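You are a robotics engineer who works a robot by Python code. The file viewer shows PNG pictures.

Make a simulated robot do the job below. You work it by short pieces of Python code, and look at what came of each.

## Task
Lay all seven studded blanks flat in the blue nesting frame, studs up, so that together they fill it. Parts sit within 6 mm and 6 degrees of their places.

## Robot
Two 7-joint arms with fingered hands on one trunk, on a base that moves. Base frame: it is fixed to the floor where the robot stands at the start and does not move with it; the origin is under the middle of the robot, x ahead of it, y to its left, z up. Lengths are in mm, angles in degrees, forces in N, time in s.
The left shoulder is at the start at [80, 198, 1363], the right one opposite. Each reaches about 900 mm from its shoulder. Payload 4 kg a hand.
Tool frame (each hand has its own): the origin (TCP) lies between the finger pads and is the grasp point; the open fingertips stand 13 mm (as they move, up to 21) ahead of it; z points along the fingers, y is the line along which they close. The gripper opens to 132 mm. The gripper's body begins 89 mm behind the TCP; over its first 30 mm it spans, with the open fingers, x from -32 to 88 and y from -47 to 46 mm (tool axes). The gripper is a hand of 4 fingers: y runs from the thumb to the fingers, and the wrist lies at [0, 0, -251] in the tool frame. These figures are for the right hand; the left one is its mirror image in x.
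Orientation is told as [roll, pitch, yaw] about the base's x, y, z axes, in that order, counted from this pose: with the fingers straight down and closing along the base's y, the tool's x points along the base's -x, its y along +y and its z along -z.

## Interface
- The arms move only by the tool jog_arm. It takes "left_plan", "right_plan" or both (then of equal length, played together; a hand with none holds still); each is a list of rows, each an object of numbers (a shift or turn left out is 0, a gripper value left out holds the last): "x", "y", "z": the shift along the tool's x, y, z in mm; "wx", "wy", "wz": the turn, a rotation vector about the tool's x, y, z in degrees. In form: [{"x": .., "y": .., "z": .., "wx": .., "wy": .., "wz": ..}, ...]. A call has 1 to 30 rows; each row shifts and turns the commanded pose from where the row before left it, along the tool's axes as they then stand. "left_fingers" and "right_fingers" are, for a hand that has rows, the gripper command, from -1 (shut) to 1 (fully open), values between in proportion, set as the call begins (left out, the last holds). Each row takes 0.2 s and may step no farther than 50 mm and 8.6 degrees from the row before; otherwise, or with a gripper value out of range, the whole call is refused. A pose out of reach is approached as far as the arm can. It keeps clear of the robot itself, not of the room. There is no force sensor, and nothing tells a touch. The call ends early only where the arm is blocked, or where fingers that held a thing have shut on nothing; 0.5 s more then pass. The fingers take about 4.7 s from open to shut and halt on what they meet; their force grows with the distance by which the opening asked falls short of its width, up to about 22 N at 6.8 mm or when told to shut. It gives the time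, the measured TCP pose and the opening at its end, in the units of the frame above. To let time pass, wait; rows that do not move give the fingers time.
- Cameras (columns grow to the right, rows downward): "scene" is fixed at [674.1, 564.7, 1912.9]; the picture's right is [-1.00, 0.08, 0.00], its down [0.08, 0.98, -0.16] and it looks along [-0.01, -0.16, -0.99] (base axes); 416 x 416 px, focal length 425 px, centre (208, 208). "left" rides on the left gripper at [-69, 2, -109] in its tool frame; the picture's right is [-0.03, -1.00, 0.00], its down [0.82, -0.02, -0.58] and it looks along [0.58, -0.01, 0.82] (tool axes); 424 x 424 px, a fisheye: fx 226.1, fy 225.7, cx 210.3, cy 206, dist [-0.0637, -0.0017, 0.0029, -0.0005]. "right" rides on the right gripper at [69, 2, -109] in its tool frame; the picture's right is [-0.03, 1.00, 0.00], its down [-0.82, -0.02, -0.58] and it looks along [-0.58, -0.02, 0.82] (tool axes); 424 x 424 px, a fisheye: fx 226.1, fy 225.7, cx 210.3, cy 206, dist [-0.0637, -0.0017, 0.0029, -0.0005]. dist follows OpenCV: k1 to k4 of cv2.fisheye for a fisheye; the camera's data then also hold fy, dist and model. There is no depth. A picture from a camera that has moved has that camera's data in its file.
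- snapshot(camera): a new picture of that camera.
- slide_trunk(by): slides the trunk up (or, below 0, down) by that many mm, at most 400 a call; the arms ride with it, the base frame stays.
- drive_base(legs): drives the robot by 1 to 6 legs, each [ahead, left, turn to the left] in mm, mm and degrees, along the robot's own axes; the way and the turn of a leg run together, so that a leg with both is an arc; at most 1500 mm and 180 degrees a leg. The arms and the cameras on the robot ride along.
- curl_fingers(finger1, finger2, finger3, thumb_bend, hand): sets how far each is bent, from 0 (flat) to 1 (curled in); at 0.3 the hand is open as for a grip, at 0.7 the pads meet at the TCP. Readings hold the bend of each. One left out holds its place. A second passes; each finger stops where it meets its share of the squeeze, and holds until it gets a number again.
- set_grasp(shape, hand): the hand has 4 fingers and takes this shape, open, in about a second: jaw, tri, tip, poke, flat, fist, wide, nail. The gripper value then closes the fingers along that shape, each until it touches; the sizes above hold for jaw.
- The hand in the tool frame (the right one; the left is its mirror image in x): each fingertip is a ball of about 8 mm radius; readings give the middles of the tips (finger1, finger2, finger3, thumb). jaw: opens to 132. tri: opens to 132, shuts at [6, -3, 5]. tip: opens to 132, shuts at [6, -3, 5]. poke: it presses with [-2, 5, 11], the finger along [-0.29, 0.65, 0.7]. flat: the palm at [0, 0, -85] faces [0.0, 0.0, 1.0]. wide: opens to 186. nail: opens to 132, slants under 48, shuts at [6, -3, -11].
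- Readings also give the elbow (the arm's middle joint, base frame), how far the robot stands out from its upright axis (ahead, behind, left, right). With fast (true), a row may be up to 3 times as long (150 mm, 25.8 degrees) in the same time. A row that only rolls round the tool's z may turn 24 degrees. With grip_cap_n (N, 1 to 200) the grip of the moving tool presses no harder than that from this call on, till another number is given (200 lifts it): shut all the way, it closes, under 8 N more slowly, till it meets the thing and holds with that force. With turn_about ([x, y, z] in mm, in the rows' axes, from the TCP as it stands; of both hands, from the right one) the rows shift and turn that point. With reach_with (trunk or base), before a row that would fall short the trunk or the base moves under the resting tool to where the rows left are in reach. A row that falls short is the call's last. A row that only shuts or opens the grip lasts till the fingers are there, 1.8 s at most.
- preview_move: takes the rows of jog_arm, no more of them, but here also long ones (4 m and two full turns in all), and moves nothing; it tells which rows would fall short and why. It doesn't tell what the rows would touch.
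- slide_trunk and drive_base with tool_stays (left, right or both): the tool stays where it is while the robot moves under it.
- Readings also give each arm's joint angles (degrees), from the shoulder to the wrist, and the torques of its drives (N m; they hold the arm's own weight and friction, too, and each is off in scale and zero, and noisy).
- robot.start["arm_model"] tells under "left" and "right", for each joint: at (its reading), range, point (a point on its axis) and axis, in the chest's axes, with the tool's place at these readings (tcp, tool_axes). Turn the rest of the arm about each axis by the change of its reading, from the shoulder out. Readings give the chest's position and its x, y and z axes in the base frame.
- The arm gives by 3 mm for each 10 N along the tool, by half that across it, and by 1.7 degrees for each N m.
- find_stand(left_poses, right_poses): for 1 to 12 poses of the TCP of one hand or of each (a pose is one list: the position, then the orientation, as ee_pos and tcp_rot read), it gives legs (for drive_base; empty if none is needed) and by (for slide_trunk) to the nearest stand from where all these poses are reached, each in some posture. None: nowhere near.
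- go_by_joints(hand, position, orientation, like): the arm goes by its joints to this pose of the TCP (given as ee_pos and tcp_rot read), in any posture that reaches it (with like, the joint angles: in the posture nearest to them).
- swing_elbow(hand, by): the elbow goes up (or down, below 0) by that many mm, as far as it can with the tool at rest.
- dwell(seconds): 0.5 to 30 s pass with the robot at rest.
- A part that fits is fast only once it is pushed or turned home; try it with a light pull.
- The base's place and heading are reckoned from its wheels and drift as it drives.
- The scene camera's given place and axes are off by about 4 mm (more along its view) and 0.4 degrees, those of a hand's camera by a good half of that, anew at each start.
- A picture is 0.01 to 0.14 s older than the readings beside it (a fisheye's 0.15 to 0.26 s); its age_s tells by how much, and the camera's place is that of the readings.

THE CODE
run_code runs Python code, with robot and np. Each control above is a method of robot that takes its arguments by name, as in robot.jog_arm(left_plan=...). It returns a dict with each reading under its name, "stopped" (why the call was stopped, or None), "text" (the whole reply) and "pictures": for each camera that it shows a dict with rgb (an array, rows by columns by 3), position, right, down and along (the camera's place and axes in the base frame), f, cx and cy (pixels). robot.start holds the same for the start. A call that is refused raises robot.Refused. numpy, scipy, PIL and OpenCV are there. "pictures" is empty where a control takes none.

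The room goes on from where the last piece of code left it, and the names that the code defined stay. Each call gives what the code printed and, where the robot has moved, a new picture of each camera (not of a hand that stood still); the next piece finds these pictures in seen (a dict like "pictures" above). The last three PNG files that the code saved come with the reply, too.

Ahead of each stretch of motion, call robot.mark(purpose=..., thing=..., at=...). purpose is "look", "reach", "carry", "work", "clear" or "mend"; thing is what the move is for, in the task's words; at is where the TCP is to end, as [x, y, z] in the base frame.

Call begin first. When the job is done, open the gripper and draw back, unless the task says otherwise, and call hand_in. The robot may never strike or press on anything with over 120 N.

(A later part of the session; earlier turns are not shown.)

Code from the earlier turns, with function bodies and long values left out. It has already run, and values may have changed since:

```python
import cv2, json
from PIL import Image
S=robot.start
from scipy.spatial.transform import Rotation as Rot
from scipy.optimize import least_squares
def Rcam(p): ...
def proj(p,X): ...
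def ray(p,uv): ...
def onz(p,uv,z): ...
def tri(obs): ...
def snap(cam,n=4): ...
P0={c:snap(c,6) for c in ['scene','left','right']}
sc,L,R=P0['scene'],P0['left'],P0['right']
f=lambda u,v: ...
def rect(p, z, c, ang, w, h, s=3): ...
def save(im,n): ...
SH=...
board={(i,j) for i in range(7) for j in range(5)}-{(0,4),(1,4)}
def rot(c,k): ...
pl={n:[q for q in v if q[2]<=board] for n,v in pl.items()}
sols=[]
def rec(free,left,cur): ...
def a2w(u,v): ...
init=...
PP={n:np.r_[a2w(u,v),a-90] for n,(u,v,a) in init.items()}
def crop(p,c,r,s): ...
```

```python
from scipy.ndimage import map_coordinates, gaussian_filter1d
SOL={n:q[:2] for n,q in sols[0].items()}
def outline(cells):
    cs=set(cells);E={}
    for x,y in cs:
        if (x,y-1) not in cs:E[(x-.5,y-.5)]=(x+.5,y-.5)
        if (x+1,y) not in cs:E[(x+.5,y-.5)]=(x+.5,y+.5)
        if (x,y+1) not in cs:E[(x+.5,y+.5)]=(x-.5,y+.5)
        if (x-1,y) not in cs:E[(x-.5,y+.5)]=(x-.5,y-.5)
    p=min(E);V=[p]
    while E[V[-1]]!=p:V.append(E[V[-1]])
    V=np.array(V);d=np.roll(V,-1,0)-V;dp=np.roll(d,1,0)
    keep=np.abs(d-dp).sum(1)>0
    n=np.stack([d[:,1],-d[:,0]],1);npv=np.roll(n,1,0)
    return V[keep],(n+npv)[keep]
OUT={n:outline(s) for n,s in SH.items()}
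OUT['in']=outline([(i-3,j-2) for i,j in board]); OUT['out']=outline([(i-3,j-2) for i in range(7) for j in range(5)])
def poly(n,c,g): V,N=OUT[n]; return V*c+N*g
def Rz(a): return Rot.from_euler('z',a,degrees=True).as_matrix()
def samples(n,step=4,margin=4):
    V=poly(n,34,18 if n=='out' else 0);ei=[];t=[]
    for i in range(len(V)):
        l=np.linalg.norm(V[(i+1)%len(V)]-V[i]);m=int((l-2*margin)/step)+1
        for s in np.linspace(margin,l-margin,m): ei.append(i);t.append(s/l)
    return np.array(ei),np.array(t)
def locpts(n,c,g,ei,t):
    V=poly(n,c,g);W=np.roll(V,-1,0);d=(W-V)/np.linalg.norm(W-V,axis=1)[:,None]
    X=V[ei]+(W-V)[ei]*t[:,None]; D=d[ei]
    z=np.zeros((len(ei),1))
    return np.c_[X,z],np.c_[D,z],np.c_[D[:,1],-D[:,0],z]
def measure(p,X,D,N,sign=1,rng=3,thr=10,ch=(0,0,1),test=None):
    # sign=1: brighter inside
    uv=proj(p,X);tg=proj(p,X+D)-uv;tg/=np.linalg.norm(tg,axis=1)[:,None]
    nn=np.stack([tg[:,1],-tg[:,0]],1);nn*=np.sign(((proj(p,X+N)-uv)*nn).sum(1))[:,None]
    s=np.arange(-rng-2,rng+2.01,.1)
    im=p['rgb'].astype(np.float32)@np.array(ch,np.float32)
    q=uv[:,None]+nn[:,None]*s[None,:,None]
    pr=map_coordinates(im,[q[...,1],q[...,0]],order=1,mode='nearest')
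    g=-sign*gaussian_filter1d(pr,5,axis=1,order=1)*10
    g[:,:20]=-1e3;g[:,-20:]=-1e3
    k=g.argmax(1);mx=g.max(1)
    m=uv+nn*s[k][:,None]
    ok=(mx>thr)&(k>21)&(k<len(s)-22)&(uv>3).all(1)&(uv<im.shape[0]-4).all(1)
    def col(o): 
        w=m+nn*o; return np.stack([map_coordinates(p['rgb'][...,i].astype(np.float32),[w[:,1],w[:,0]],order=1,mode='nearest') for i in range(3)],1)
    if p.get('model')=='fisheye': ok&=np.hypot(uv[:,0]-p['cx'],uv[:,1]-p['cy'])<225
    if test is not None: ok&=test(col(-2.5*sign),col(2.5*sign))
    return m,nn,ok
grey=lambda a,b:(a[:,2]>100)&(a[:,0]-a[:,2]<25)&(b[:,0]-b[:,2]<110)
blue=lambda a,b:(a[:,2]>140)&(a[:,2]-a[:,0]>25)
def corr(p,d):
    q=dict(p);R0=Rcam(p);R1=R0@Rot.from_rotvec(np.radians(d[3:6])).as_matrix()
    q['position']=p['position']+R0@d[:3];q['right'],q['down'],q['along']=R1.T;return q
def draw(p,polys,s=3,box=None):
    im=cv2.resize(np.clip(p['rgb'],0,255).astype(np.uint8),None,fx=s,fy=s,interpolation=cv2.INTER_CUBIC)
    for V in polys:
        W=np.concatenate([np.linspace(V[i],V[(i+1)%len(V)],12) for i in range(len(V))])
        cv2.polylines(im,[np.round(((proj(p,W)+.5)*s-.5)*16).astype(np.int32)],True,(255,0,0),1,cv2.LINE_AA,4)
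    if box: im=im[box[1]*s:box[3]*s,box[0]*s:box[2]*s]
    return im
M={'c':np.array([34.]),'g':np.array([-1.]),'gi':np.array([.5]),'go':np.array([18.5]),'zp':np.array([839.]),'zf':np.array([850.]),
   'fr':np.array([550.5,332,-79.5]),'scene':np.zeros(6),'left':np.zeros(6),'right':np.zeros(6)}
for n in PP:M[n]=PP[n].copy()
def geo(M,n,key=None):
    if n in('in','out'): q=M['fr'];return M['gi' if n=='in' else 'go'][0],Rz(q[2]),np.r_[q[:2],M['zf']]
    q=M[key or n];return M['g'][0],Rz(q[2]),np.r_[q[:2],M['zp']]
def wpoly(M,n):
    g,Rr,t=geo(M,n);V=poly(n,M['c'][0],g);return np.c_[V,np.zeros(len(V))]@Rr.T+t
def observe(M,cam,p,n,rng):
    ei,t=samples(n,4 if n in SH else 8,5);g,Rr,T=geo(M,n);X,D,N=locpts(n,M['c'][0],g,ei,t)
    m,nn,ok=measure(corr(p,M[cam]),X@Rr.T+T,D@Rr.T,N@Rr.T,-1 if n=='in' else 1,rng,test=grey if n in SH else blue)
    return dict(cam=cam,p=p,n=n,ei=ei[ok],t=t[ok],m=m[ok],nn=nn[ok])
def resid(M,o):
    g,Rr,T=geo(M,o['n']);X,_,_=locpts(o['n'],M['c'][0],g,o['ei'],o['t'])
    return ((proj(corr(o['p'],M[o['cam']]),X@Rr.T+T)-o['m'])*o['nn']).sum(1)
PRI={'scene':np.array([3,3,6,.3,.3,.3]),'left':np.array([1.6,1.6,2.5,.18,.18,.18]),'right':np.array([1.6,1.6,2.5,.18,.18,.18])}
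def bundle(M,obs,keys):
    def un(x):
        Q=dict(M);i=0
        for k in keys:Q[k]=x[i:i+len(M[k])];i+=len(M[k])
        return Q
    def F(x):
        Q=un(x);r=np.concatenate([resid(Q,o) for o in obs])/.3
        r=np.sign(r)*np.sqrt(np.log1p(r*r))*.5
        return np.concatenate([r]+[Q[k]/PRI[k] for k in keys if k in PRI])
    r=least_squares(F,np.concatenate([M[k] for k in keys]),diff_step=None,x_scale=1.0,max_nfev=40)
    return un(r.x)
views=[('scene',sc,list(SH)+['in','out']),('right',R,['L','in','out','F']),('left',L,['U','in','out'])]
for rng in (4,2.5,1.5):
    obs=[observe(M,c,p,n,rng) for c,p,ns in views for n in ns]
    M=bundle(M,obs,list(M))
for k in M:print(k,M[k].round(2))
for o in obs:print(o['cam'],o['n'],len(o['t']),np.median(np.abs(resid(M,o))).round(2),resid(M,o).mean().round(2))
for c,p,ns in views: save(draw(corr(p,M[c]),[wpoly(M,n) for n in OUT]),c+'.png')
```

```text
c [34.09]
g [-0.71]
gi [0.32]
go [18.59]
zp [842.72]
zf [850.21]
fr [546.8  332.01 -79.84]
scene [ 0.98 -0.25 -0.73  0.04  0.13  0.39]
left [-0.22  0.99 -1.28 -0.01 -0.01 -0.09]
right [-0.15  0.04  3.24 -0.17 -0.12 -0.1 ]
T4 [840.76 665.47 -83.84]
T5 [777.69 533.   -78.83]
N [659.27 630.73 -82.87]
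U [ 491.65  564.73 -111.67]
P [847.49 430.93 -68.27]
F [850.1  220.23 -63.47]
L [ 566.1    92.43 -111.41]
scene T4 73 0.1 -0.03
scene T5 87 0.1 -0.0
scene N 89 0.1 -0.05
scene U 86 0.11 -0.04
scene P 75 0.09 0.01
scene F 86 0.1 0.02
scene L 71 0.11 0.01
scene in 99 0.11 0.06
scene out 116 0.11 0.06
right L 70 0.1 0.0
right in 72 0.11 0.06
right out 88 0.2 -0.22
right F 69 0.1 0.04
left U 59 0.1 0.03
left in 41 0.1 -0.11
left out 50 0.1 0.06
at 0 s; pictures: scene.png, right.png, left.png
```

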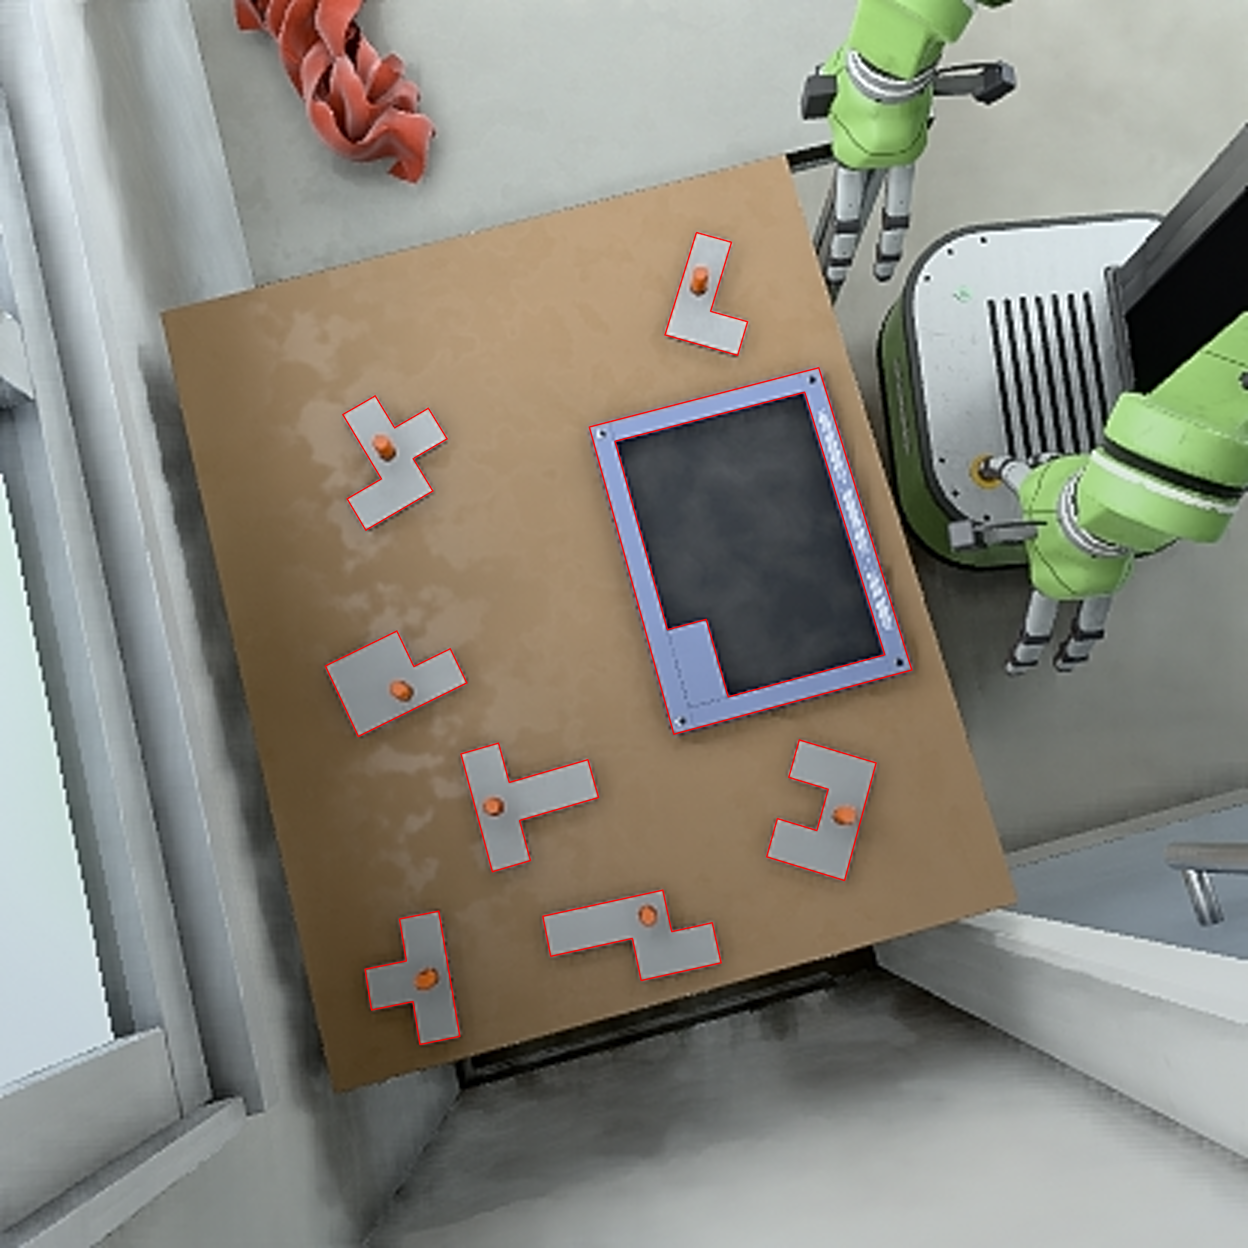

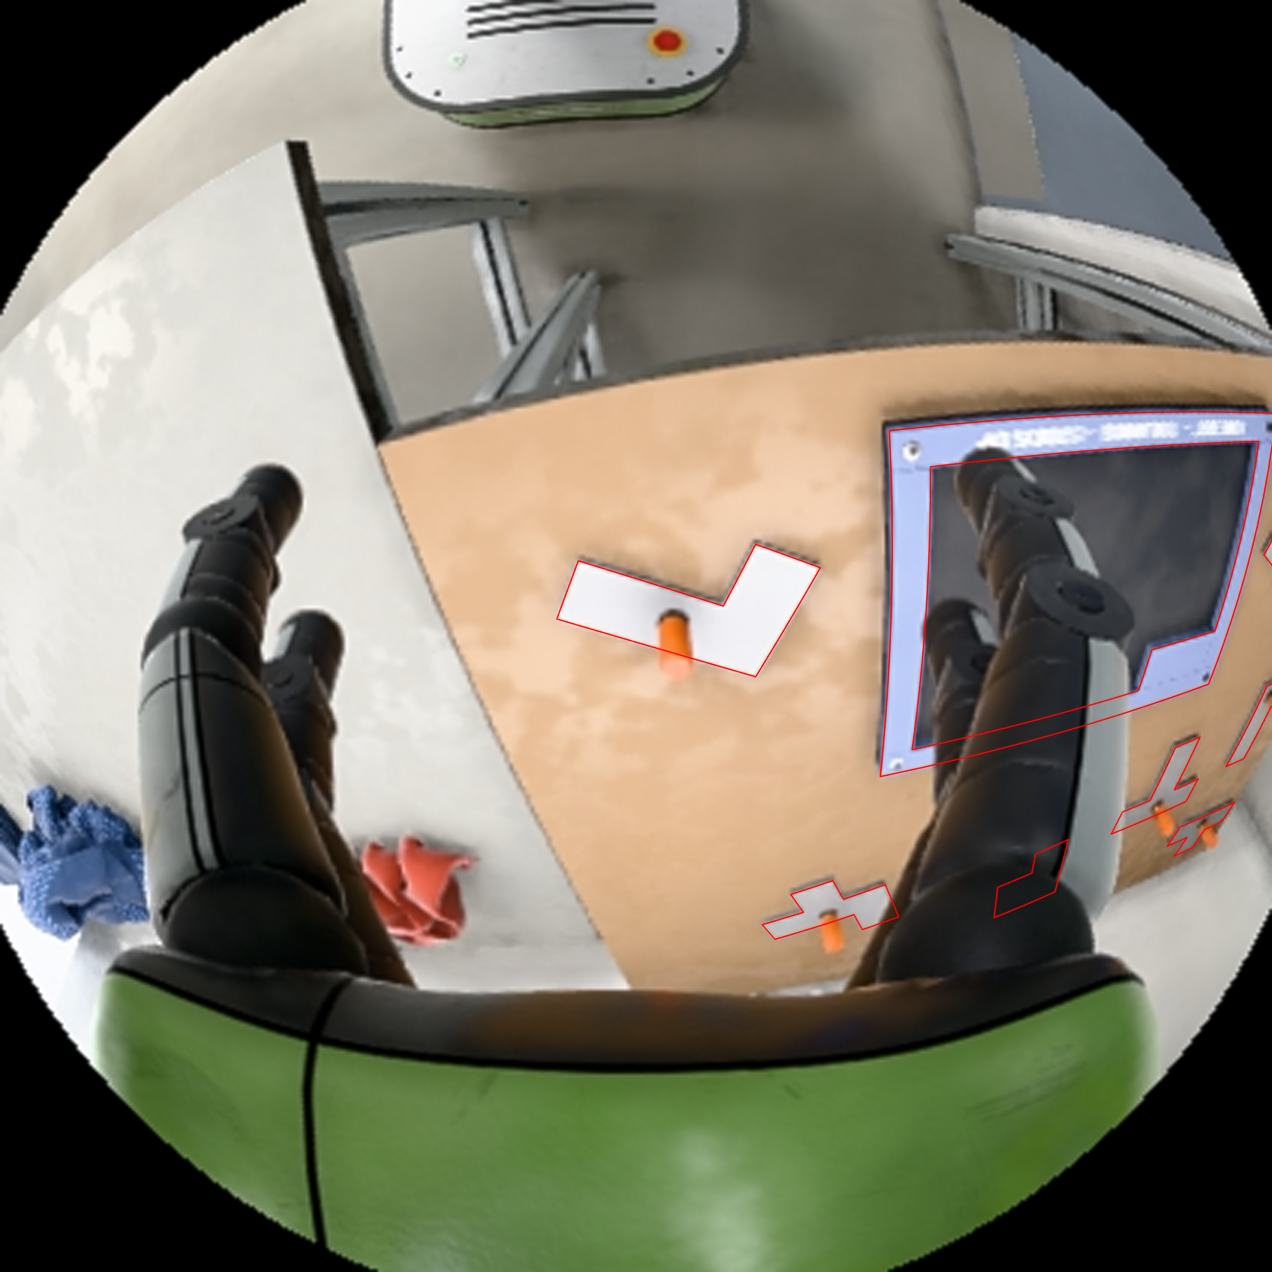

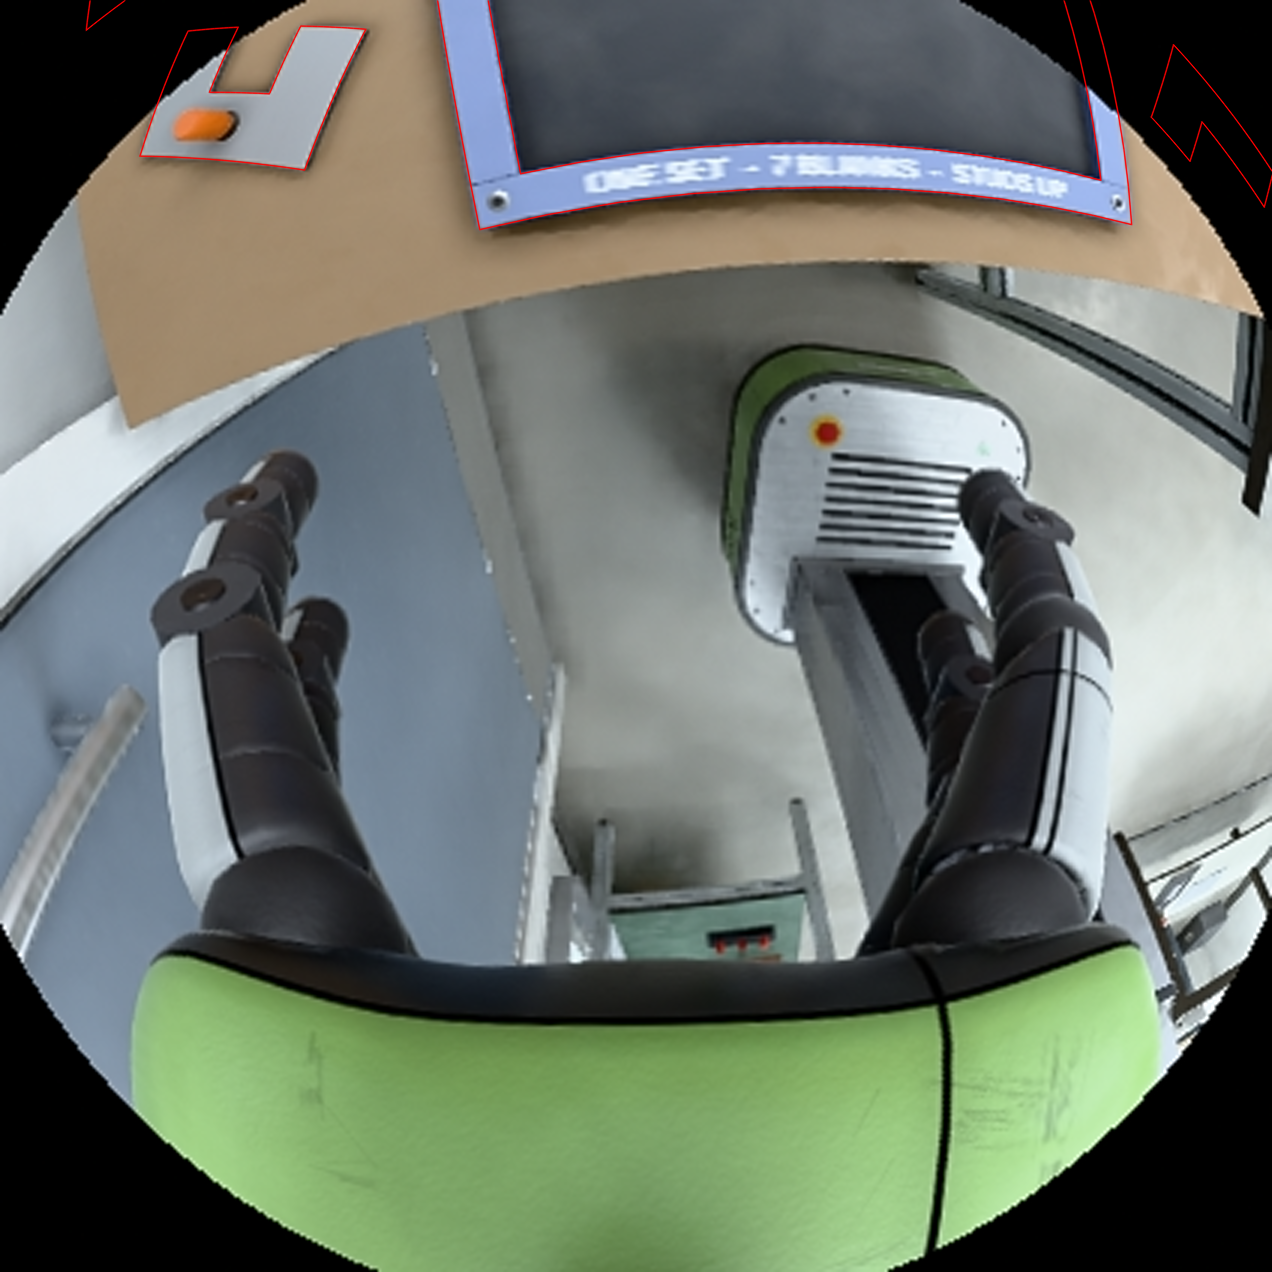

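```python
FR=M['fr'].copy()
def tofr(X): return (Rz(-FR[2])@(np.r_[X[:2],0]-np.r_[FR[:2],0]))[:2]
def frw(u,v): return FR[:2]+(Rz(FR[2])@[u,v,0])[:2]
scc,Lc,Rc=[corr(P0[c],M[c]) for c in('scene','left','right')]
for nm,p,uv,z in [('legR',Rc,(590,275),0),('legL',Rc,(950,243),0),('leg2',Rc,(525,205),0),('wall',Rc,(975,205),0),('wall',Rc,(940,0),0),
  ('legR',Lc,(920,275),0),('wall',Lc,(465,312),0),('wall',Lc,(545,680),0),('wall',Lc,(555,830),0),('t2corner',Rc,(288,142),839),('t2corner',Rc,(380,440),839),
  ('base',Lc,(800,385),300),('base',Lc,(1000,410),300),('base',Lc,(780,640),300),('col',Lc,(797,560),300),('col',Lc,(960,568),300),
  ('tab',scc,(162,315),839),('tab',scc,(785,156),839),('tab',scc,(1016,903),839),('tab',scc,(336,1091),839),('fl',scc,(875,965),0),('fl',scc,(462,1090),0)]:
    X=onz(p,f(*uv),z);print(nm,X.round(),tofr(X).round())
for nm,o in [('handle',[(scc,f(1168,855)),(Lc,f(128,695))]),('estop',[(Rc,f(667,41)),(Lc,f(827,431))]),('col',[(scc,f(1108,268)),(Lc,f(960,568))])]:
    X,e=tri(o);print(nm,X.round(),tofr(X).round(),e)
for n in SH: print(n,tofr(M[n]).round())
print('robot',tofr(np.array([1.3,3.6])))
def target(n):
    k,(i,j)=SOL[n];return np.r_[frw((i-3)*34,(j-2)*34),(FR[2]+90*k+180)%360-180]
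for n in SH: print(n,target(n).round(1),((target(n)[2]-M[n][2]+180)%360-180).round(1))
Lp=[[*M[n][:2],865,0,0,180] for n in('T4','T5','N','U','P')]+[[*target(n)[:2],865,0,0,100] for n in('T4','T5','N','U','P')]
Rp=[[*M[n][:2],865,0,0,0] for n in('F','L')]+[[*target(n)[:2],865,0,0,0] for n in('F','L')]
r=robot.find_stand(left_poses=[[float(a) for a in q] for q in Lp],right_poses=[[float(a) for a in q] for q in Rp]);print(r['text'])
# stud size
def cyl(c,z,r): a=np.linspace(0,2*np.pi,16,endpoint=False);return np.c_[c[0]+r*np.cos(a),c[1]+r*np.sin(a),np.full(16,z)]
zp=M['zp'][0]
save(np.hstack([draw(Rc,[cyl(M['L'],zp,7),cyl(M['L'],zp+32,7)],12,(200,190,250,240)),draw(Lc,[cyl(M['U'],zp,7),cyl(M['U'],zp+32,7)],12,(45,15,95,65))]),'a.png')
```

```text
legR [495.   7.   0.] [ 311. -109.]
legL [394. 613.   0.] [-303. -101.]
leg2 [365. -91.   0.] [ 384. -253.]
wall [311. 661.   0.] [-365. -175.]
wall [-116.  610.    0.] [-391. -604.]
legR [372. -88.   0.] [ 383. -246.]
wall [258. 667.   0.] [-381. -225.]
wall [-516.  561.    0.] [ -413. -1006.]
wall [-1055.   570.     0.] [ -517. -1535.]
t2corner [332. -56. 839.] [ 344. -280.]
t2corner [473. -29. 839.] [ 342. -137.]
base [219. 186. 300.] [  86. -348.]
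base [ 224. -109.  300.] [ 377. -396.]
base [-171.  161.  300.] [  42. -737.]
col [-32. 157. 300.] [  70. -601.]
col [ -31. -107.  300.] [ 330. -647.]
tab [1043.   76.  839.] [340. 443.]
tab [475. -29. 839.] [ 342. -134.]
tab [355. 648. 839.] [-345. -133.]
tab [921. 749. 839.] [-344.  442.]
fl [324. 784.   0.] [-484. -140.]
fl [935. 906.   0.] [-497.  483.]
handle [261. 616. 930.] [-329. -231.] [array([ 0.4, -0.2]), array([-0.3, -0.6])]
estop [140. 124. 241.] [ 133. -437.] [array([-0. ,  0.2]), array([-0. ,  0.2])]
col [ -84. -168.  206.] [ 381. -709.] [array([0.4, 0.2]), array([ 0.2, -0.3])]
T4 [-276.  348.]
T5 [-157.  263.]
N [-274.  163.]
U [-239.  -13.]
P [-44. 313.]
F [164. 279.]
L [239. -23.]
robot [ 227.07770739 -594.86081616]
T4 [ 580.3  338.  -169.8] -86.0
T5 [ 574.3  371.5 -169.8] -91.0
N [ 473.9  353.5 -169.8] -87.0
U [ 495.4  426.4 -169.8] -58.2
P [ 625.7  277.1 -169.8] -101.6
F [519.3 292.5 100.2] 163.6
L [ 531.3  225.6 -169.8] -58.4
legs: [[300.0, 300.0, 0.0], [0.0, 0.0, -15.0]]
by: 0.0
at 0 s; pictures: scene, a.png
```

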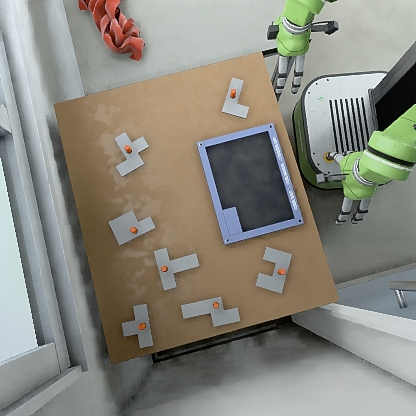

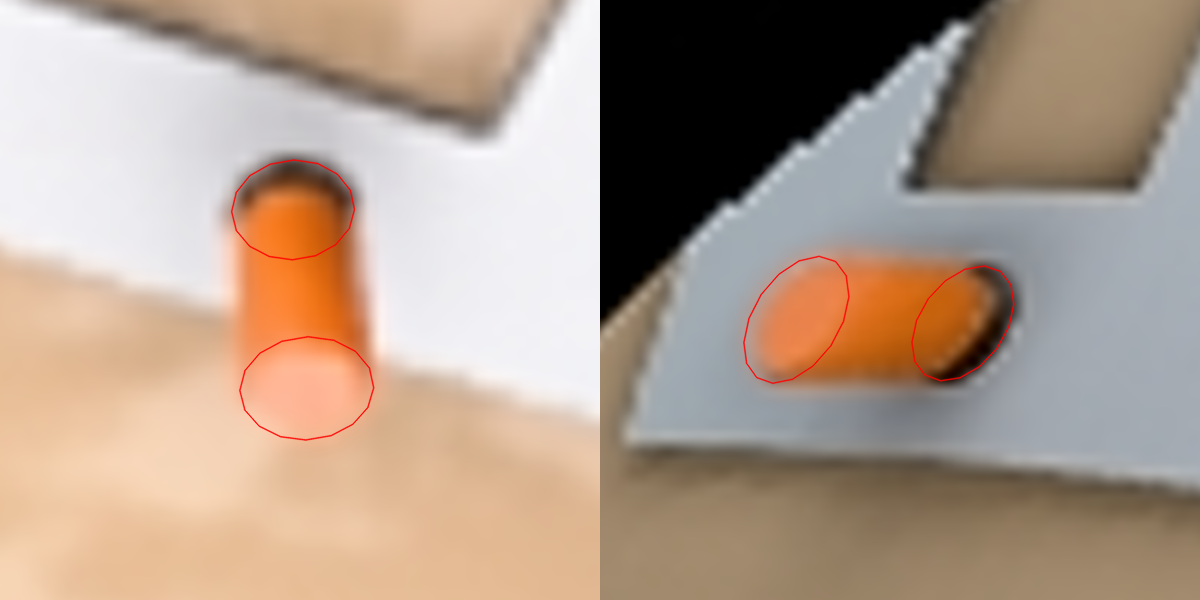

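```python
HD=FR[2]+90
dl={n:(target(n)[2]-M[n][2]+180)%360-180 for n in SH}
place_psi={'U':0,'N':-80,'T5':-90,'T4':-90,'P':-90,'L':-20,'F':90}
hand={'U':'left','N':'left','T5':'left','T4':'left','P':'left','L':'right','F':'right'}
def yawof(h,psi): return psi+HD-(180 if h=='left' else 0)
for st in [(230,255),(245,255),(260,255),(280,260)]:
    out=[]
    for z in (870,925):
        ps={'left':[],'right':[]}
        for n in SH:
            h=hand[n];y=yawof(h,place_psi[n])
            for q,yy in((M[n],y-dl[n]),(target(n),y)):
                ps[h].append([float(q[0]-st[0]),float(q[1]-st[1]),z,0,0,float((yy+180)%360-180)])
        out.append(robot.find_stand(left_poses=ps['left'],right_poses=ps['right'])['text'].replace('\n',' '))
    print(st,out)
```

```text
(230, 255) ['legs: None by: None', 'legs: None by: None']
(245, 255) ['legs: None by: None', 'legs: None by: None']
(260, 255) ['legs: None by: None', 'legs: None by: None']
(280, 260) ['legs: None by: None', 'legs: None by: None']
at 0 s; pictures: scene
```

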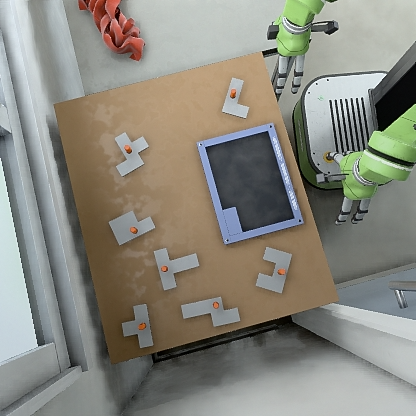

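```python
import time
st=(245,255)
for n in SH:
    h=hand[n];y=yawof(h,place_psi[n])
    for w,q,yy in(('pick',M[n],y-dl[n]),('place',target(n),y)):
        t0=time.time()
        p=[float(q[0]-st[0]),float(q[1]-st[1]),870,0,0,float((yy+180)%360-180)]
        print(n,h,w,np.round(p),robot.find_stand(**{h+'_poses':[p]})['text'].replace('\n',' '),round(time.time()-t0,1))
```

```text
T4 left pick [ 596.  410.  870.    0.    0. -174.] legs: [[75.0, 75.0, 0.0]] by: 0.0 0.3
T4 left place [335.  83. 870.   0.   0. 100.] legs: [] by: -100.0 0.2
T5 left pick [ 533.  278.  870.    0.    0. -169.] legs: [] by: 0.0 0.2
T5 left place [329. 116. 870.   0.   0. 100.] legs: [] by: 0.0 0.2
N left pick [ 414.  376.  870.    0.    0. -163.] legs: [] by: 0.0 0.2
N left place [229.  98. 870.   0.   0. 110.] legs: [] by: 0.0 0.2
U left pick [ 247.  310.  870.    0.    0. -112.] legs: [] by: 0.0 0.2
U left place [ 250.  171.  870.    0.    0. -170.] legs: [] by: 0.0 0.2
P left pick [ 602.  176.  870.    0.    0. -158.] legs: [[0.0, 0.0, -15.0]] by: -100.0 0.3
P left place [381.  22. 870.   0.   0. 100.] legs: [[-75.0, 75.0, 0.0]] by: 0.0 0.2
F right pick [605. -35. 870.   0.   0. -63.] legs: [[75.0, 75.0, 0.0]] by: 0.0 0.3
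F right place [274.  38. 870.   0.   0. 100.] legs: [] by: 0.0 0.2
L right pick [ 321. -163.  870.    0.    0.   49.] legs: [] by: 0.0 0.2
L right place [286. -29. 870.   0.   0. -10.] legs: [] by: 0.0 0.2
at 0 s; pictures: scene
```

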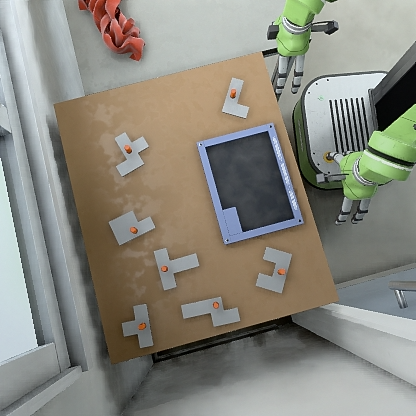

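```python
AM=S['arm_model'];R0=np.diag([-1.,1,-1])
def Rtool(rpy): return Rot.from_euler('xyz',rpy,degrees=True).as_matrix()@R0
def fk(h,q):
    a=AM[h];Rr=np.eye(3);t=np.zeros(3);pts=[]
    for i in range(7):
        p=np.array(a['point'][i]);ax=np.array(a['axis'][i]);pts.append(Rr@p+t)
        Ri=Rot.from_rotvec(ax*np.radians(q[i]-a['at'][i])).as_matrix()
        t=t+Rr@(p-Ri@p);Rr=Rr@Ri
    return Rr@np.array(a['tcp'])+t,Rr@np.array(a['tool_axes']).T,np.array(pts)
def ik(h,p,yaw,q0):
    Rt=Rtool([0,0,yaw]);rg=np.array(AM[h]['range']);q0=np.clip(q0,rg[:,0]+.01,rg[:,1]-.01)
    def F(q):
        t,Rr,_=fk(h,q);return np.r_[t-p,Rot.from_matrix(Rr@Rt.T).as_rotvec()*300,(q-q0)*.01]
    r=least_squares(F,q0,bounds=(rg[:,0],rg[:,1]));return r.x,np.linalg.norm(r.fun[:6])
for n in SH:
    h=hand[n];y=yawof(h,place_psi[n])
    for w,q,yy in(('pick',M[n],y-dl[n]),('place',target(n),y)):
        q0=np.array(AM[h]['at']);q0[6]=0
        j,e=ik(h,np.array([q[0]-st[0],q[1]-st[1],870-1363]),yy,q0);print(n,w,j.round(),round(e,1))
def row(p0,Ra,p1,Rb):
    d=Ra.T@(np.array(p1,float)-p0);w=np.degrees(Rot.from_matrix(Ra.T@Rb).as_rotvec())
    return dict(zip(['x','y','z','wx','wy','wz'],[float(v) for v in np.r_[d,w]]))
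p0=np.array(S['left_ee_pos'])
for far in [(560,395),(596,410),(620,420)]:
    way=[(p0,0),((300,320,930),-112),((*far,930),-174),((*far,870),-174)]
    rows=[row(np.array(a[0],float),Rtool([0,0,a[1]]),b[0],Rtool([0,0,b[1]])) for a,b in zip(way,way[1:])]
    print(far,robot.preview_move(left_plan=rows)['text'])
```

```text
T4 pick [  22.   34.   24.   30.   34. -107.  -72.] 0.0
T4 place [ -24.  -40.   57.   86.   47. -130.  -99.] 0.0
T5 pick [  10.    0.   51.   46.   41. -120.  -48.] 0.0
T5 place [ -18.  -43.   56.   91.   47. -130. -105.] 0.0
N pick [  28.  -21.   60.   61.   44. -126.  -57.] 0.0
N place [ -33.  -61.   55.  104.   42. -122.  -85.] 0.0
U pick [  34.  -63.   67.   93.   40. -119.  -15.] 0.0
U place [  -8.  -66.   61.  101.   40. -118.  -32.] 0.0
P pick [  -2.   20.   38.   34.   37. -112.  -29.] 0.0
P place [ -30.  -26.   57.   72.   47. -129.  -93.] 0.0
F pick [-17.  36.  11.  47. 142. 115. 133.] 0.0
F place [-50. -24.  39.  95. 126. 140. -14.] 0.0
L pick [ -8. -34.  35. 108. 126. 140.  -4.] 0.0
L place [-39. -23.  23. 111. 121. 146.  80.] 0.0
(560, 395) every row is in reach
left fingertips at the last pose, as now bent (base frame): [[549.0, 318.0, 866.0], [584.0, 322.0, 866.0], [569.0, 469.0, 866.0], [533.0, 466.0, 866.0]]
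(596, 410) every row is in reach
left fingertips at the last pose, as now bent (base frame): [[585.0, 333.0, 866.0], [620.0, 337.0, 866.0], [605.0, 484.0, 866.0], [569.0, 481.0, 866.0]]
(620, 420) every row is in reach
left fingertips at the last pose, as now bent (base frame): [[609.0, 343.0, 866.0], [644.0, 347.0, 866.0], [629.0, 494.0, 866.0], [593.0, 491.0, 866.0]]
at 0 s; pictures: scene
```

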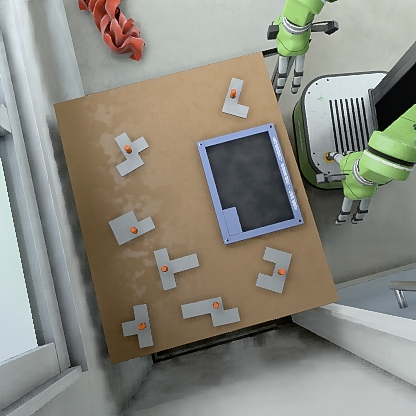

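```python
CMD={h:[np.array(S[h+'_ee_pos'],float),0.] for h in('left','right')}
ST={}
def show(r,hs=('left','right')):
    ST.update(r)
    print('t',r['time'],'stopped',r['stopped'],'base',r['robot x, y, heading'],'chest z',r['chest position'][2],'out',r['stands out'])
    for h in hs: print(h,r[h+'_ee_pos'],r[h+'_tcp_rot'],'cmd',CMD[h][0].round(1),round(CMD[h][1],2),'gap',r[h+'_finger_gap'],'\n  tips',r[h+'_fingertips'],r[h+'_bend'],'\n  q',r[h+'_joint angles'],'elbow',r[h+'_elbow'])
def mkrows(h,path):
    p,y=CMD[h];rows=[]
    for q in path:
        d=Rtool([0,0,y]).T@(q[:3]-p);rows.append(dict(x=float(d[0]),y=float(d[1]),z=float(d[2]),wz=float(-(q[3]-y))));p,y=q[:3],q[3]
    return rows
def line(h,p,y=None,n=None,step=40):
    a=np.r_[CMD[h][0],CMD[h][1]];b=np.r_[p,a[3] if y is None else y]
    n=n or max(1,int(np.ceil(max(np.linalg.norm((b-a)[:3])/step,abs(b[3]-a[3])/8.3))))
    return list(np.linspace(a,b,n+1)[1:])
gv=lambda gap:float(np.clip(gap/66-1,-1,1))
def go(paths,gaps={},pre=True,**kw):
    args={h+'_plan':mkrows(h,p) for h,p in paths.items()}
    if pre:
        t=robot.preview_move(**args)['text']
        if not t.startswith('every row is in reach'): raise RuntimeError(t)
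    for h,g in gaps.items():args[h+'_fingers']=gv(g)
    r=robot.jog_arm(**args,**kw)
    for h,p in paths.items():CMD[h]=[np.array(p[-1][:3]),float(p[-1][3])]
    show(r,list(paths));return r
robot.mark(purpose='reach',thing='U-shaped and L-shaped studded blanks',at=[250,306,965])
robot.set_grasp(shape='tri',hand='left');r=robot.set_grasp(shape='tri',hand='right');show(r)
r=go({'left':line('left',[250,306,965],-112,14),'right':line('right',[326,-163,965],49,14)},{'left':44,'right':44})
```

```text
t 1.8 stopped None base [1.3, 3.6, 0.0] chest z 1363.5 out [513.0, 275.0, 476.0, 291.0]
left [356.5, 393.2, 986.8] [0.0, 0.1, -0.1] cmd [356.5 393.1 986.7] 0.0 gap 132.0 
  tips [[-17.3, 74.0, 5.0], [17.5, 73.8, 4.7], [17.7, -73.9, 5.3], [-18.1, -74.5, 4.5]] [0.3, 0.3, 0.3, 0.3] 
  q [35.2, -40.7, 89.9, 63.7, 60.4, -148.3, 115.1] elbow [117.0, 223.1, 1152.9]
right [452.0, 77.1, 986.5] [-0.1, 0.2, 0.0] cmd [452.   77.  986.3] 0.0 gap 131.8 
  tips [[18.5, 73.6, 4.4], [-18.0, 74.2, 5.3], [-17.5, -74.2, 4.8], [18.2, -73.6, 5.3]] [0.3, 0.3, 0.3, 0.3] 
  q [-36.4, 6.1, 48.2, 63.8, 105.6, 164.1, 52.1] elbow [221.3, -94.9, 1130.1]
Traceback (most recent call last):
  File "code10", line 29, in <module>
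    r=go({'left':line('left',[250,306,965],-112,14),'right':line('right',[326,-163,965],49,14)},{'left':44,'right':44})
  File "code10", line 22, in go
    if not t.startswith('every row is in reach'): raise RuntimeError(t)
                                                  ^^^^^^^^^^^^^^^^^^^^^
RuntimeError: left hand would fall short: row 4, 5, 6, 7, 8, 9, 10, 11, 12, 13 (row 4: the arm would meet the robot's body; short by 5.0 mm and 4.0 degrees; the last pose is in reach with the trunk moved by 50.0 mm; with reach_with the robot looks for a place from which the rows are in reach)
left fingertips at the last pose, as now bent (base frame): [[310.0, 260.0, 960.0], [324.0, 294.0, 960.0], [187.0, 349.0, 960.0], [173.0, 316.0, 960.0]]
right fingertips at the last pose, as now bent (base frame): [[258.0, -129.0, 961.0], [282.0, -102.0, 961.0], [394.0, -199.0, 961.0], [370.0, -226.0, 961.0]]
at 2 s; pictures: scene
```

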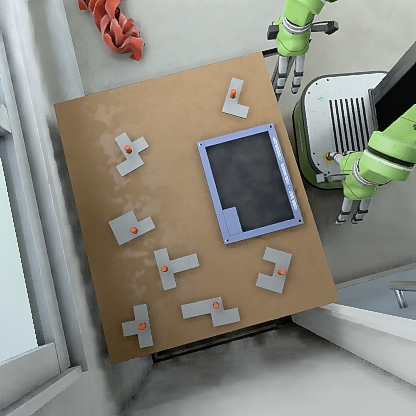

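```python
def prev(ways):
    n=max(len(w) for w in ways.values());a={}
    for h,w in ways.items():
        w=[np.array(q,float) for q in w];w=w+[w[-1]]*(n-len(w));a[h+'_plan']=mkrows(h,w)
    return '\n'.join(l for l in robot.preview_move(**a)['text'].split('\n') if 'fingertips' not in l)
print(prev({'left':[(492,565,950,-112),(492,565,870,-112),(492,565,910,-112),(495,426,910,-170),(495,426,870,-170),(495,426,930,-170),(419,376,950,-163)]}))
for st in [(230,255),(240,255)]:
  for n in ['N','T5','T4','P']:
    y=yawof('left',place_psi[n]);a=M[n][:2]-st;b=target(n)[:2]-st
    print(st,n,prev({'left':[(495,426,930,-170),(*a,940,y-dl[n]),(*a,868,y-dl[n]),(*a,925,y-dl[n]),(*b,925,y),(*b,868,y),(*b,930,y)],'right':[(326,-163,965,49)]}))
  for n in ['L','F']:
    y=yawof('right',place_psi[n]);a=M[n][:2]-st;b=target(n)[:2]-st
    print(st,n,prev({'right':[(326,-163,965,49),(*a,940,y-dl[n]),(*a,868,y-dl[n]),(*a,925,y-dl[n]),(*b,925,y),(*b,868,y),(*b,930,y)]}))
```

```text
every row is in reach
(230, 255) N every row is in reach
(230, 255) T5 every row is in reach
(230, 255) T4 every row is in reach
(230, 255) P every row is in reach
(230, 255) L every row is in reach
(230, 255) F every row is in reach
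(240, 255) N every row is in reach
(240, 255) T5 every row is in reach
(240, 255) T4 every row is in reach
(240, 255) P every row is in reach
(240, 255) L every row is in reach
(240, 255) F every row is in reach
at 2 s; pictures: scene
```

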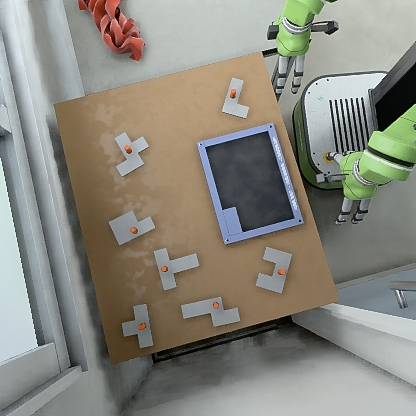

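```python
GP={'left':np.array([-6.,-3,0]),'right':np.array([6.,-3,0])}
def tcp_for(h,xy,z,y): return np.r_[xy[:2],z]-Rtool([0,0,y])@GP[h]
robot.mark(purpose='reach',thing='U-shaped studded blank',at=[float(v) for v in tcp_for('left',M['U'],870,-112).round()])
r=go({'left':line('left',tcp_for('left',M['U'],915,-112),-112,16)},{'left':36})
```

```text
t 6.2 stopped None base [1.3, 3.6, 0.0] chest z 1362.6 out [564.0, 275.0, 623.0, 290.0]
left [495.5, 568.3, 916.2] [-0.2, -0.1, -112.0] cmd [496.7 569.2 915. ] -112.0 gap 35.9 
  tips [[-17.4, 26.1, 4.6], [17.7, 25.4, 4.9], [18.3, -26.0, 4.9], [-17.8, -26.2, 4.6]] [0.59, 0.59, 0.59, 0.59] 
  q [41.8, 31.7, 23.5, 44.7, 43.2, -124.1, -20.6] elbow [262.2, 360.4, 1155.1]
at 6 s; pictures: scene, left
```

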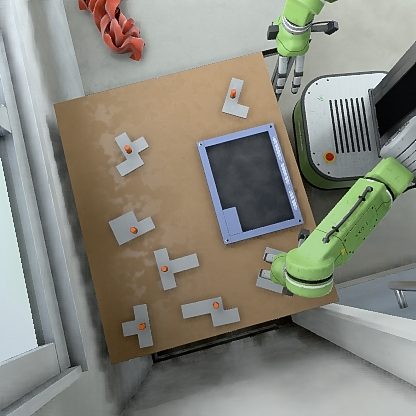

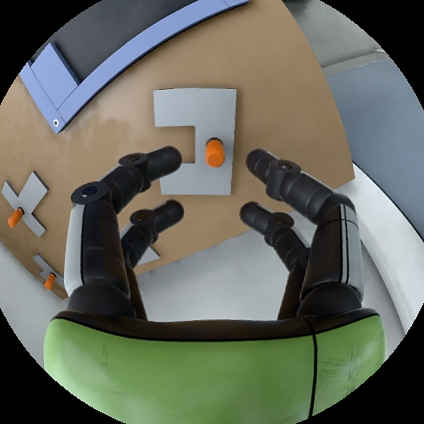

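```python
print(ST['left_shape'])
VIEWS=[dict(cam=c,p=p,ns={n:n for n in ns},key=None if c=='scene' else 'v_'+c) for c,p,ns in views]
VP=np.array([.4,.4,.4,.08,.08,.08])
for v in VIEWS:
    if v['key']:M[v['key']]=np.zeros(6);PRI[v['key']]=VP
def vcam(M,v): 
    d=M[v['cam']]+(M[v['key']] if v['key'] else 0);return corr(v['p'],d)
def observe(M,v,n,rng):
    ei,t=samples(n,4 if n in SH else 8,5);g,Rr,T=geo(M,n,v['ns'][n]);X,D,N=locpts(n,M['c'][0],g,ei,t)
    m,nn,ok=measure(vcam(M,v),X@Rr.T+T,D@Rr.T,N@Rr.T,-1 if n=='in' else 1,rng,test=grey if n in SH else blue)
    return dict(v=v,n=n,ei=ei[ok],t=t[ok],m=m[ok],nn=nn[ok])
M['bias']=np.zeros(2)
def resid(M,o):
    g,Rr,T=geo(M,o['n'],o['v']['ns'][o['n']]);X,_,_=locpts(o['n'],M['c'][0],g,o['ei'],o['t'])
    return ((proj(vcam(M,o['v']),X@Rr.T+T)-o['m'])*o['nn']).sum(1)+(-1 if o['n']=='in' else 1)*M['bias'][int(o['v']['cam']=='scene')]
def addview(cam,ns,name):
    p=snap(cam,4);v=dict(cam=cam,p=p,ns=ns if isinstance(ns,dict) else {n:n for n in ns},key=name,tcp=np.array(ST[cam+'_ee_pos']),rpy=np.array(ST[cam+'_tcp_rot']),cmd=np.r_[CMD[cam][0],CMD[cam][1]]);M[name]=np.zeros(6);PRI[name]=VP;VIEWS.append(v);return v
def refit(rngs=(4,2,1.5),fixed=()):
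    global M
    for rng in rngs:
        obs=[observe(M,v,n,rng) for v in VIEWS for n in v['ns']];obs=[o for o in obs if len(o['t'])>3]
        M=bundle(M,obs,[k for k in M if k not in fixed])
    for k in M:print(k,M[k].round(2))
    print([(o['v']['key'],o['n'],len(o['t']),float(np.median(np.abs(resid(M,o))).round(2))) for o in obs if o['v']['key']])
v=addview('left',['U','in','out','T5'],'v1');refit()
def t2w(h,X): return np.array(ST[h+'_ee_pos'])+np.asarray(X,float)@Rtool(ST[h+'_tcp_rot']).T
def w2t(h,X): return (np.asarray(X,float)-np.array(ST[h+'_ee_pos']))@Rtool(ST[h+'_tcp_rot'])
def ball(p,c,r=8):
    d=c-p['position'];d/=np.linalg.norm(d);a=np.cross(d,[1,0,0]);a/=np.linalg.norm(a);b=np.cross(d,a);t=np.linspace(0,2*np.pi,20,endpoint=False)
    return c+r*(np.outer(np.cos(t),a)+np.outer(np.sin(t),b))
pc=vcam(M,v);zp=M['zp'][0]
print('cam in tool',w2t('left',v['p']['position']),w2t('left',pc['position']),'stud',w2t('left',np.r_[M['U'][:2],zp]))
save(draw(pc,[wpoly(M,n) for n in OUT]+[cyl(M['U'],zp,7),cyl(M['U'],zp+32,7)]+[ball(pc,t2w('left',[a,b,5])) for a in(-18,18) for b in(-26,26)],6,(100,70,330,270)),'a.png')
```

```text
tri
c [34.07]
g [-0.75]
gi [0.69]
go [18.63]
zp [842.51]
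zf [850.06]
fr [546.64 332.61 -79.84]
scene [ 0.81 -0.4  -1.57  0.    0.15  0.38]
left [-0.76  1.11 -1.04 -0.02  0.01 -0.13]
right [ 0.13 -0.24  2.92 -0.15 -0.09 -0.08]
T4 [840.79 666.32 -83.81]
T5 [777.66 533.54 -78.87]
N [659.12 631.55 -82.89]
U [ 491.22  565.47 -111.59]
P [847.54 431.58 -68.24]
F [850.17 220.78 -63.47]
L [ 565.93   92.83 -111.43]
v_right [ 0.01 -0.01  0.07 -0.03 -0.02 -0.02]
v_left [-0.01  0.09 -0.04 -0.   -0.   -0.01]
bias [0.06 0.05]
v1 [-0.03 -0.02  0.02 -0.    0.   -0.02]
[('v_right', 'L', 70, 0.12), ('v_right', 'in', 72, 0.15), ('v_right', 'out', 89, 0.22), ('v_right', 'F', 70, 0.13), ('v_left', 'U', 59, 0.13), ('v_left', 'in', 41, 0.13), ('v_left', 'out', 50, 0.11), ('v1', 'U', 82, 0.15), ('v1', 'in', 21, 0.26), ('v1', 'out', 34, 0.07), ('v1', 'T5', 80, 0.07)]
cam in tool [ -69.96865521    0.96055004 -107.98205699] [ -69.65039688    1.75026204 -109.44807024] stud [-4.09557264 -2.65586885 73.7115576 ]
at 6 s; pictures: a.png
```

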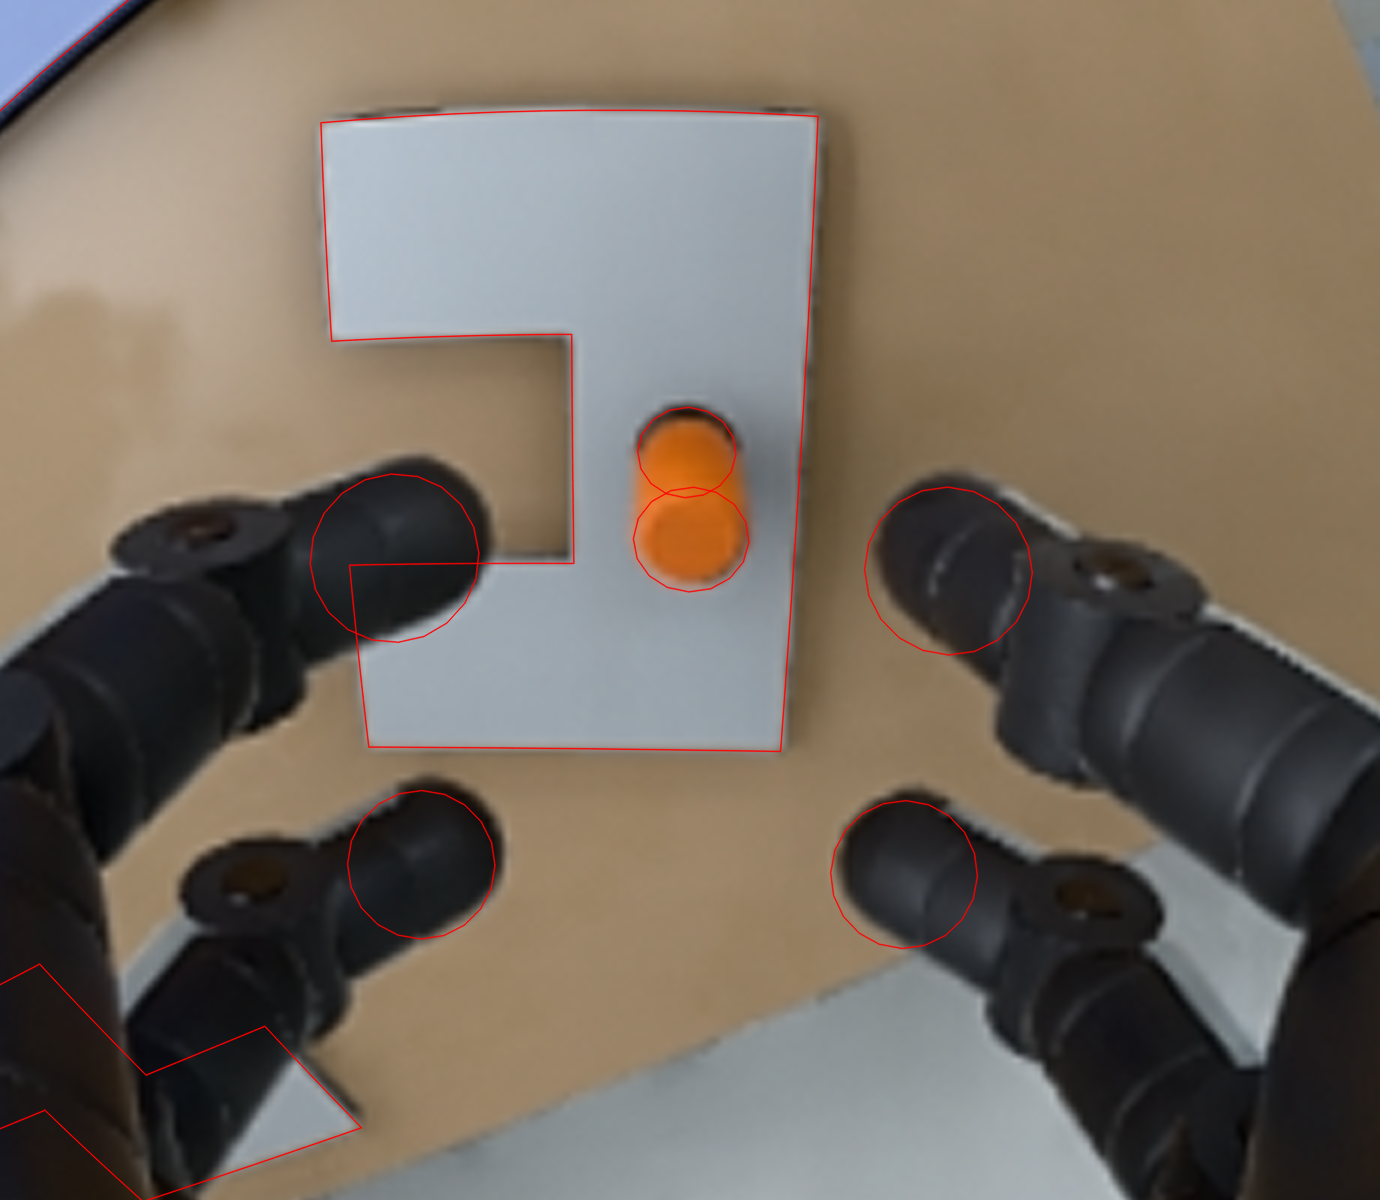

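```python
def toolcam(p,tcp,rpy):
    Rt=Rtool(rpy);q=dict(p);q['position']=(p['position']-tcp)@Rt
    q['right'],q['down'],q['along']=(Rt.T@Rcam(p)).T;return q
def tipfit(pt,imgs,fix_r=None):
    x=np.array([0,0,0,8.])
    def pts(x,c,ang):
        q=dict(pt);q['position']=pt['position']+x[:3]
        d=c-q['position'];D=np.linalg.norm(d);d/=D;e=np.array([0,-np.sign(c[1])*.6,.8]);a=e-d*(e@d);a/=np.linalg.norm(a);b=np.cross(d,a)
        N=np.outer(np.cos(ang),a)+np.outer(np.sin(ang),b);return q,c+x[3]*N,np.cross(d,N),N
    ang=np.radians(np.linspace(-80,80,25))
    for rng in(4,2):
        ob=[]
        for im,gap in imgs:
            for c in [np.array([a,b*(gap/2+8),5.]) for a in(-18,18) for b in(-1,1)]:
                q,X,D,N=pts(x,c,ang);q['rgb']=im;m,nn,ok=measure(q,X,D,N,-1,rng,ch=(.33,.33,.33),thr=8);ob.append((c,ang[ok],m[ok],nn[ok]))
        def F(x):
            o=[]
            for c,a,m,nn in ob:
                q,X,_,_=pts(x,c,a);o.append(((proj(q,X)-m)*nn).sum(1))
            return np.concatenate(o)
        r=least_squares(F,x,loss='cauchy',f_scale=.3);x=r.x
    q=dict(pt);q['position']=pt['position']+x[:3]
    print('cam',q['position'].round(2),'r',x[3].round(2),'n',len(r.fun),'res',np.median(np.abs(r.fun)).round(2));return q
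pt=toolcam(pc,v['tcp'],[0,0,-112]);pt0=toolcam(vcam(M,VIEWS[2]),np.array(S['left_ee_pos']),[0,0,0])
print(Rcam(pt).round(4),Rcam(pt0).round(4),pt['position'],pt0['position'])
tipfit(pt,[(v['p']['rgb'],36)]);tipfit(pt,[(L['rgb'],132)])
TC={'left':tipfit(pt,[(v['p']['rgb'],36),(L['rgb'],132)])}
ptr=toolcam(vcam(M,VIEWS[1]),np.array(S['right_ee_pos']),[0,0,0]);print(ptr['position'])
TC['right']=tipfit(ptr,[(R['rgb'],132)])
def vistool(h,pc):
    Rt=Rcam(pc)@Rcam(TC[h]).T;return pc['position']-Rt@TC[h]['position'],Rt
tp,Rt=vistool('left',pc);print(tp,(np.r_[M['U'][:2],zp]-tp)@Rt)
q=dict(TC['left']);q['rgb']=v['p']['rgb']
save(draw(q,[ball(q,np.array([a,b,5.])) for a in(-18,18) for b in(-26,26)],6,(100,120,330,250)),'a.png')
q['rgb']=L['rgb']
save(draw(q,[ball(q,np.array([a,b,5.])) for a in(-18,18) for b in(-74,74)],4,(40,130,380,250)),'b.png')
```

```text
[[-0.0242  0.8171  0.576 ]
 [-0.9997 -0.0188 -0.0154]
 [-0.0018 -0.5762  0.8173]] [[-0.0247  0.8155  0.5782]
 [-0.9997 -0.0221 -0.0114]
 [ 0.0035 -0.5783  0.8158]] [ -69.4592798     2.13229644 -109.56269001] [ -68.63350078    1.86695362 -109.17316332]
cam [ -67.76    3.24 -109.48] r 7.98 n 100 res 0.25
cam [ -68.27    3.35 -110.21] r 7.97 n 94 res 0.3
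cam [ -68.21    3.28 -110.37] r 7.88 n 193 res 0.28
[  66.37536779    2.29622291 -106.70777841]
cam [  66.77    2.71 -106.03] r 8.61 n 95 res 0.32
[493.96755961 567.5718414  915.39586491] [-2.97500114 -1.76507305 72.89044235]
at 6 s; pictures: a.png, b.png
```

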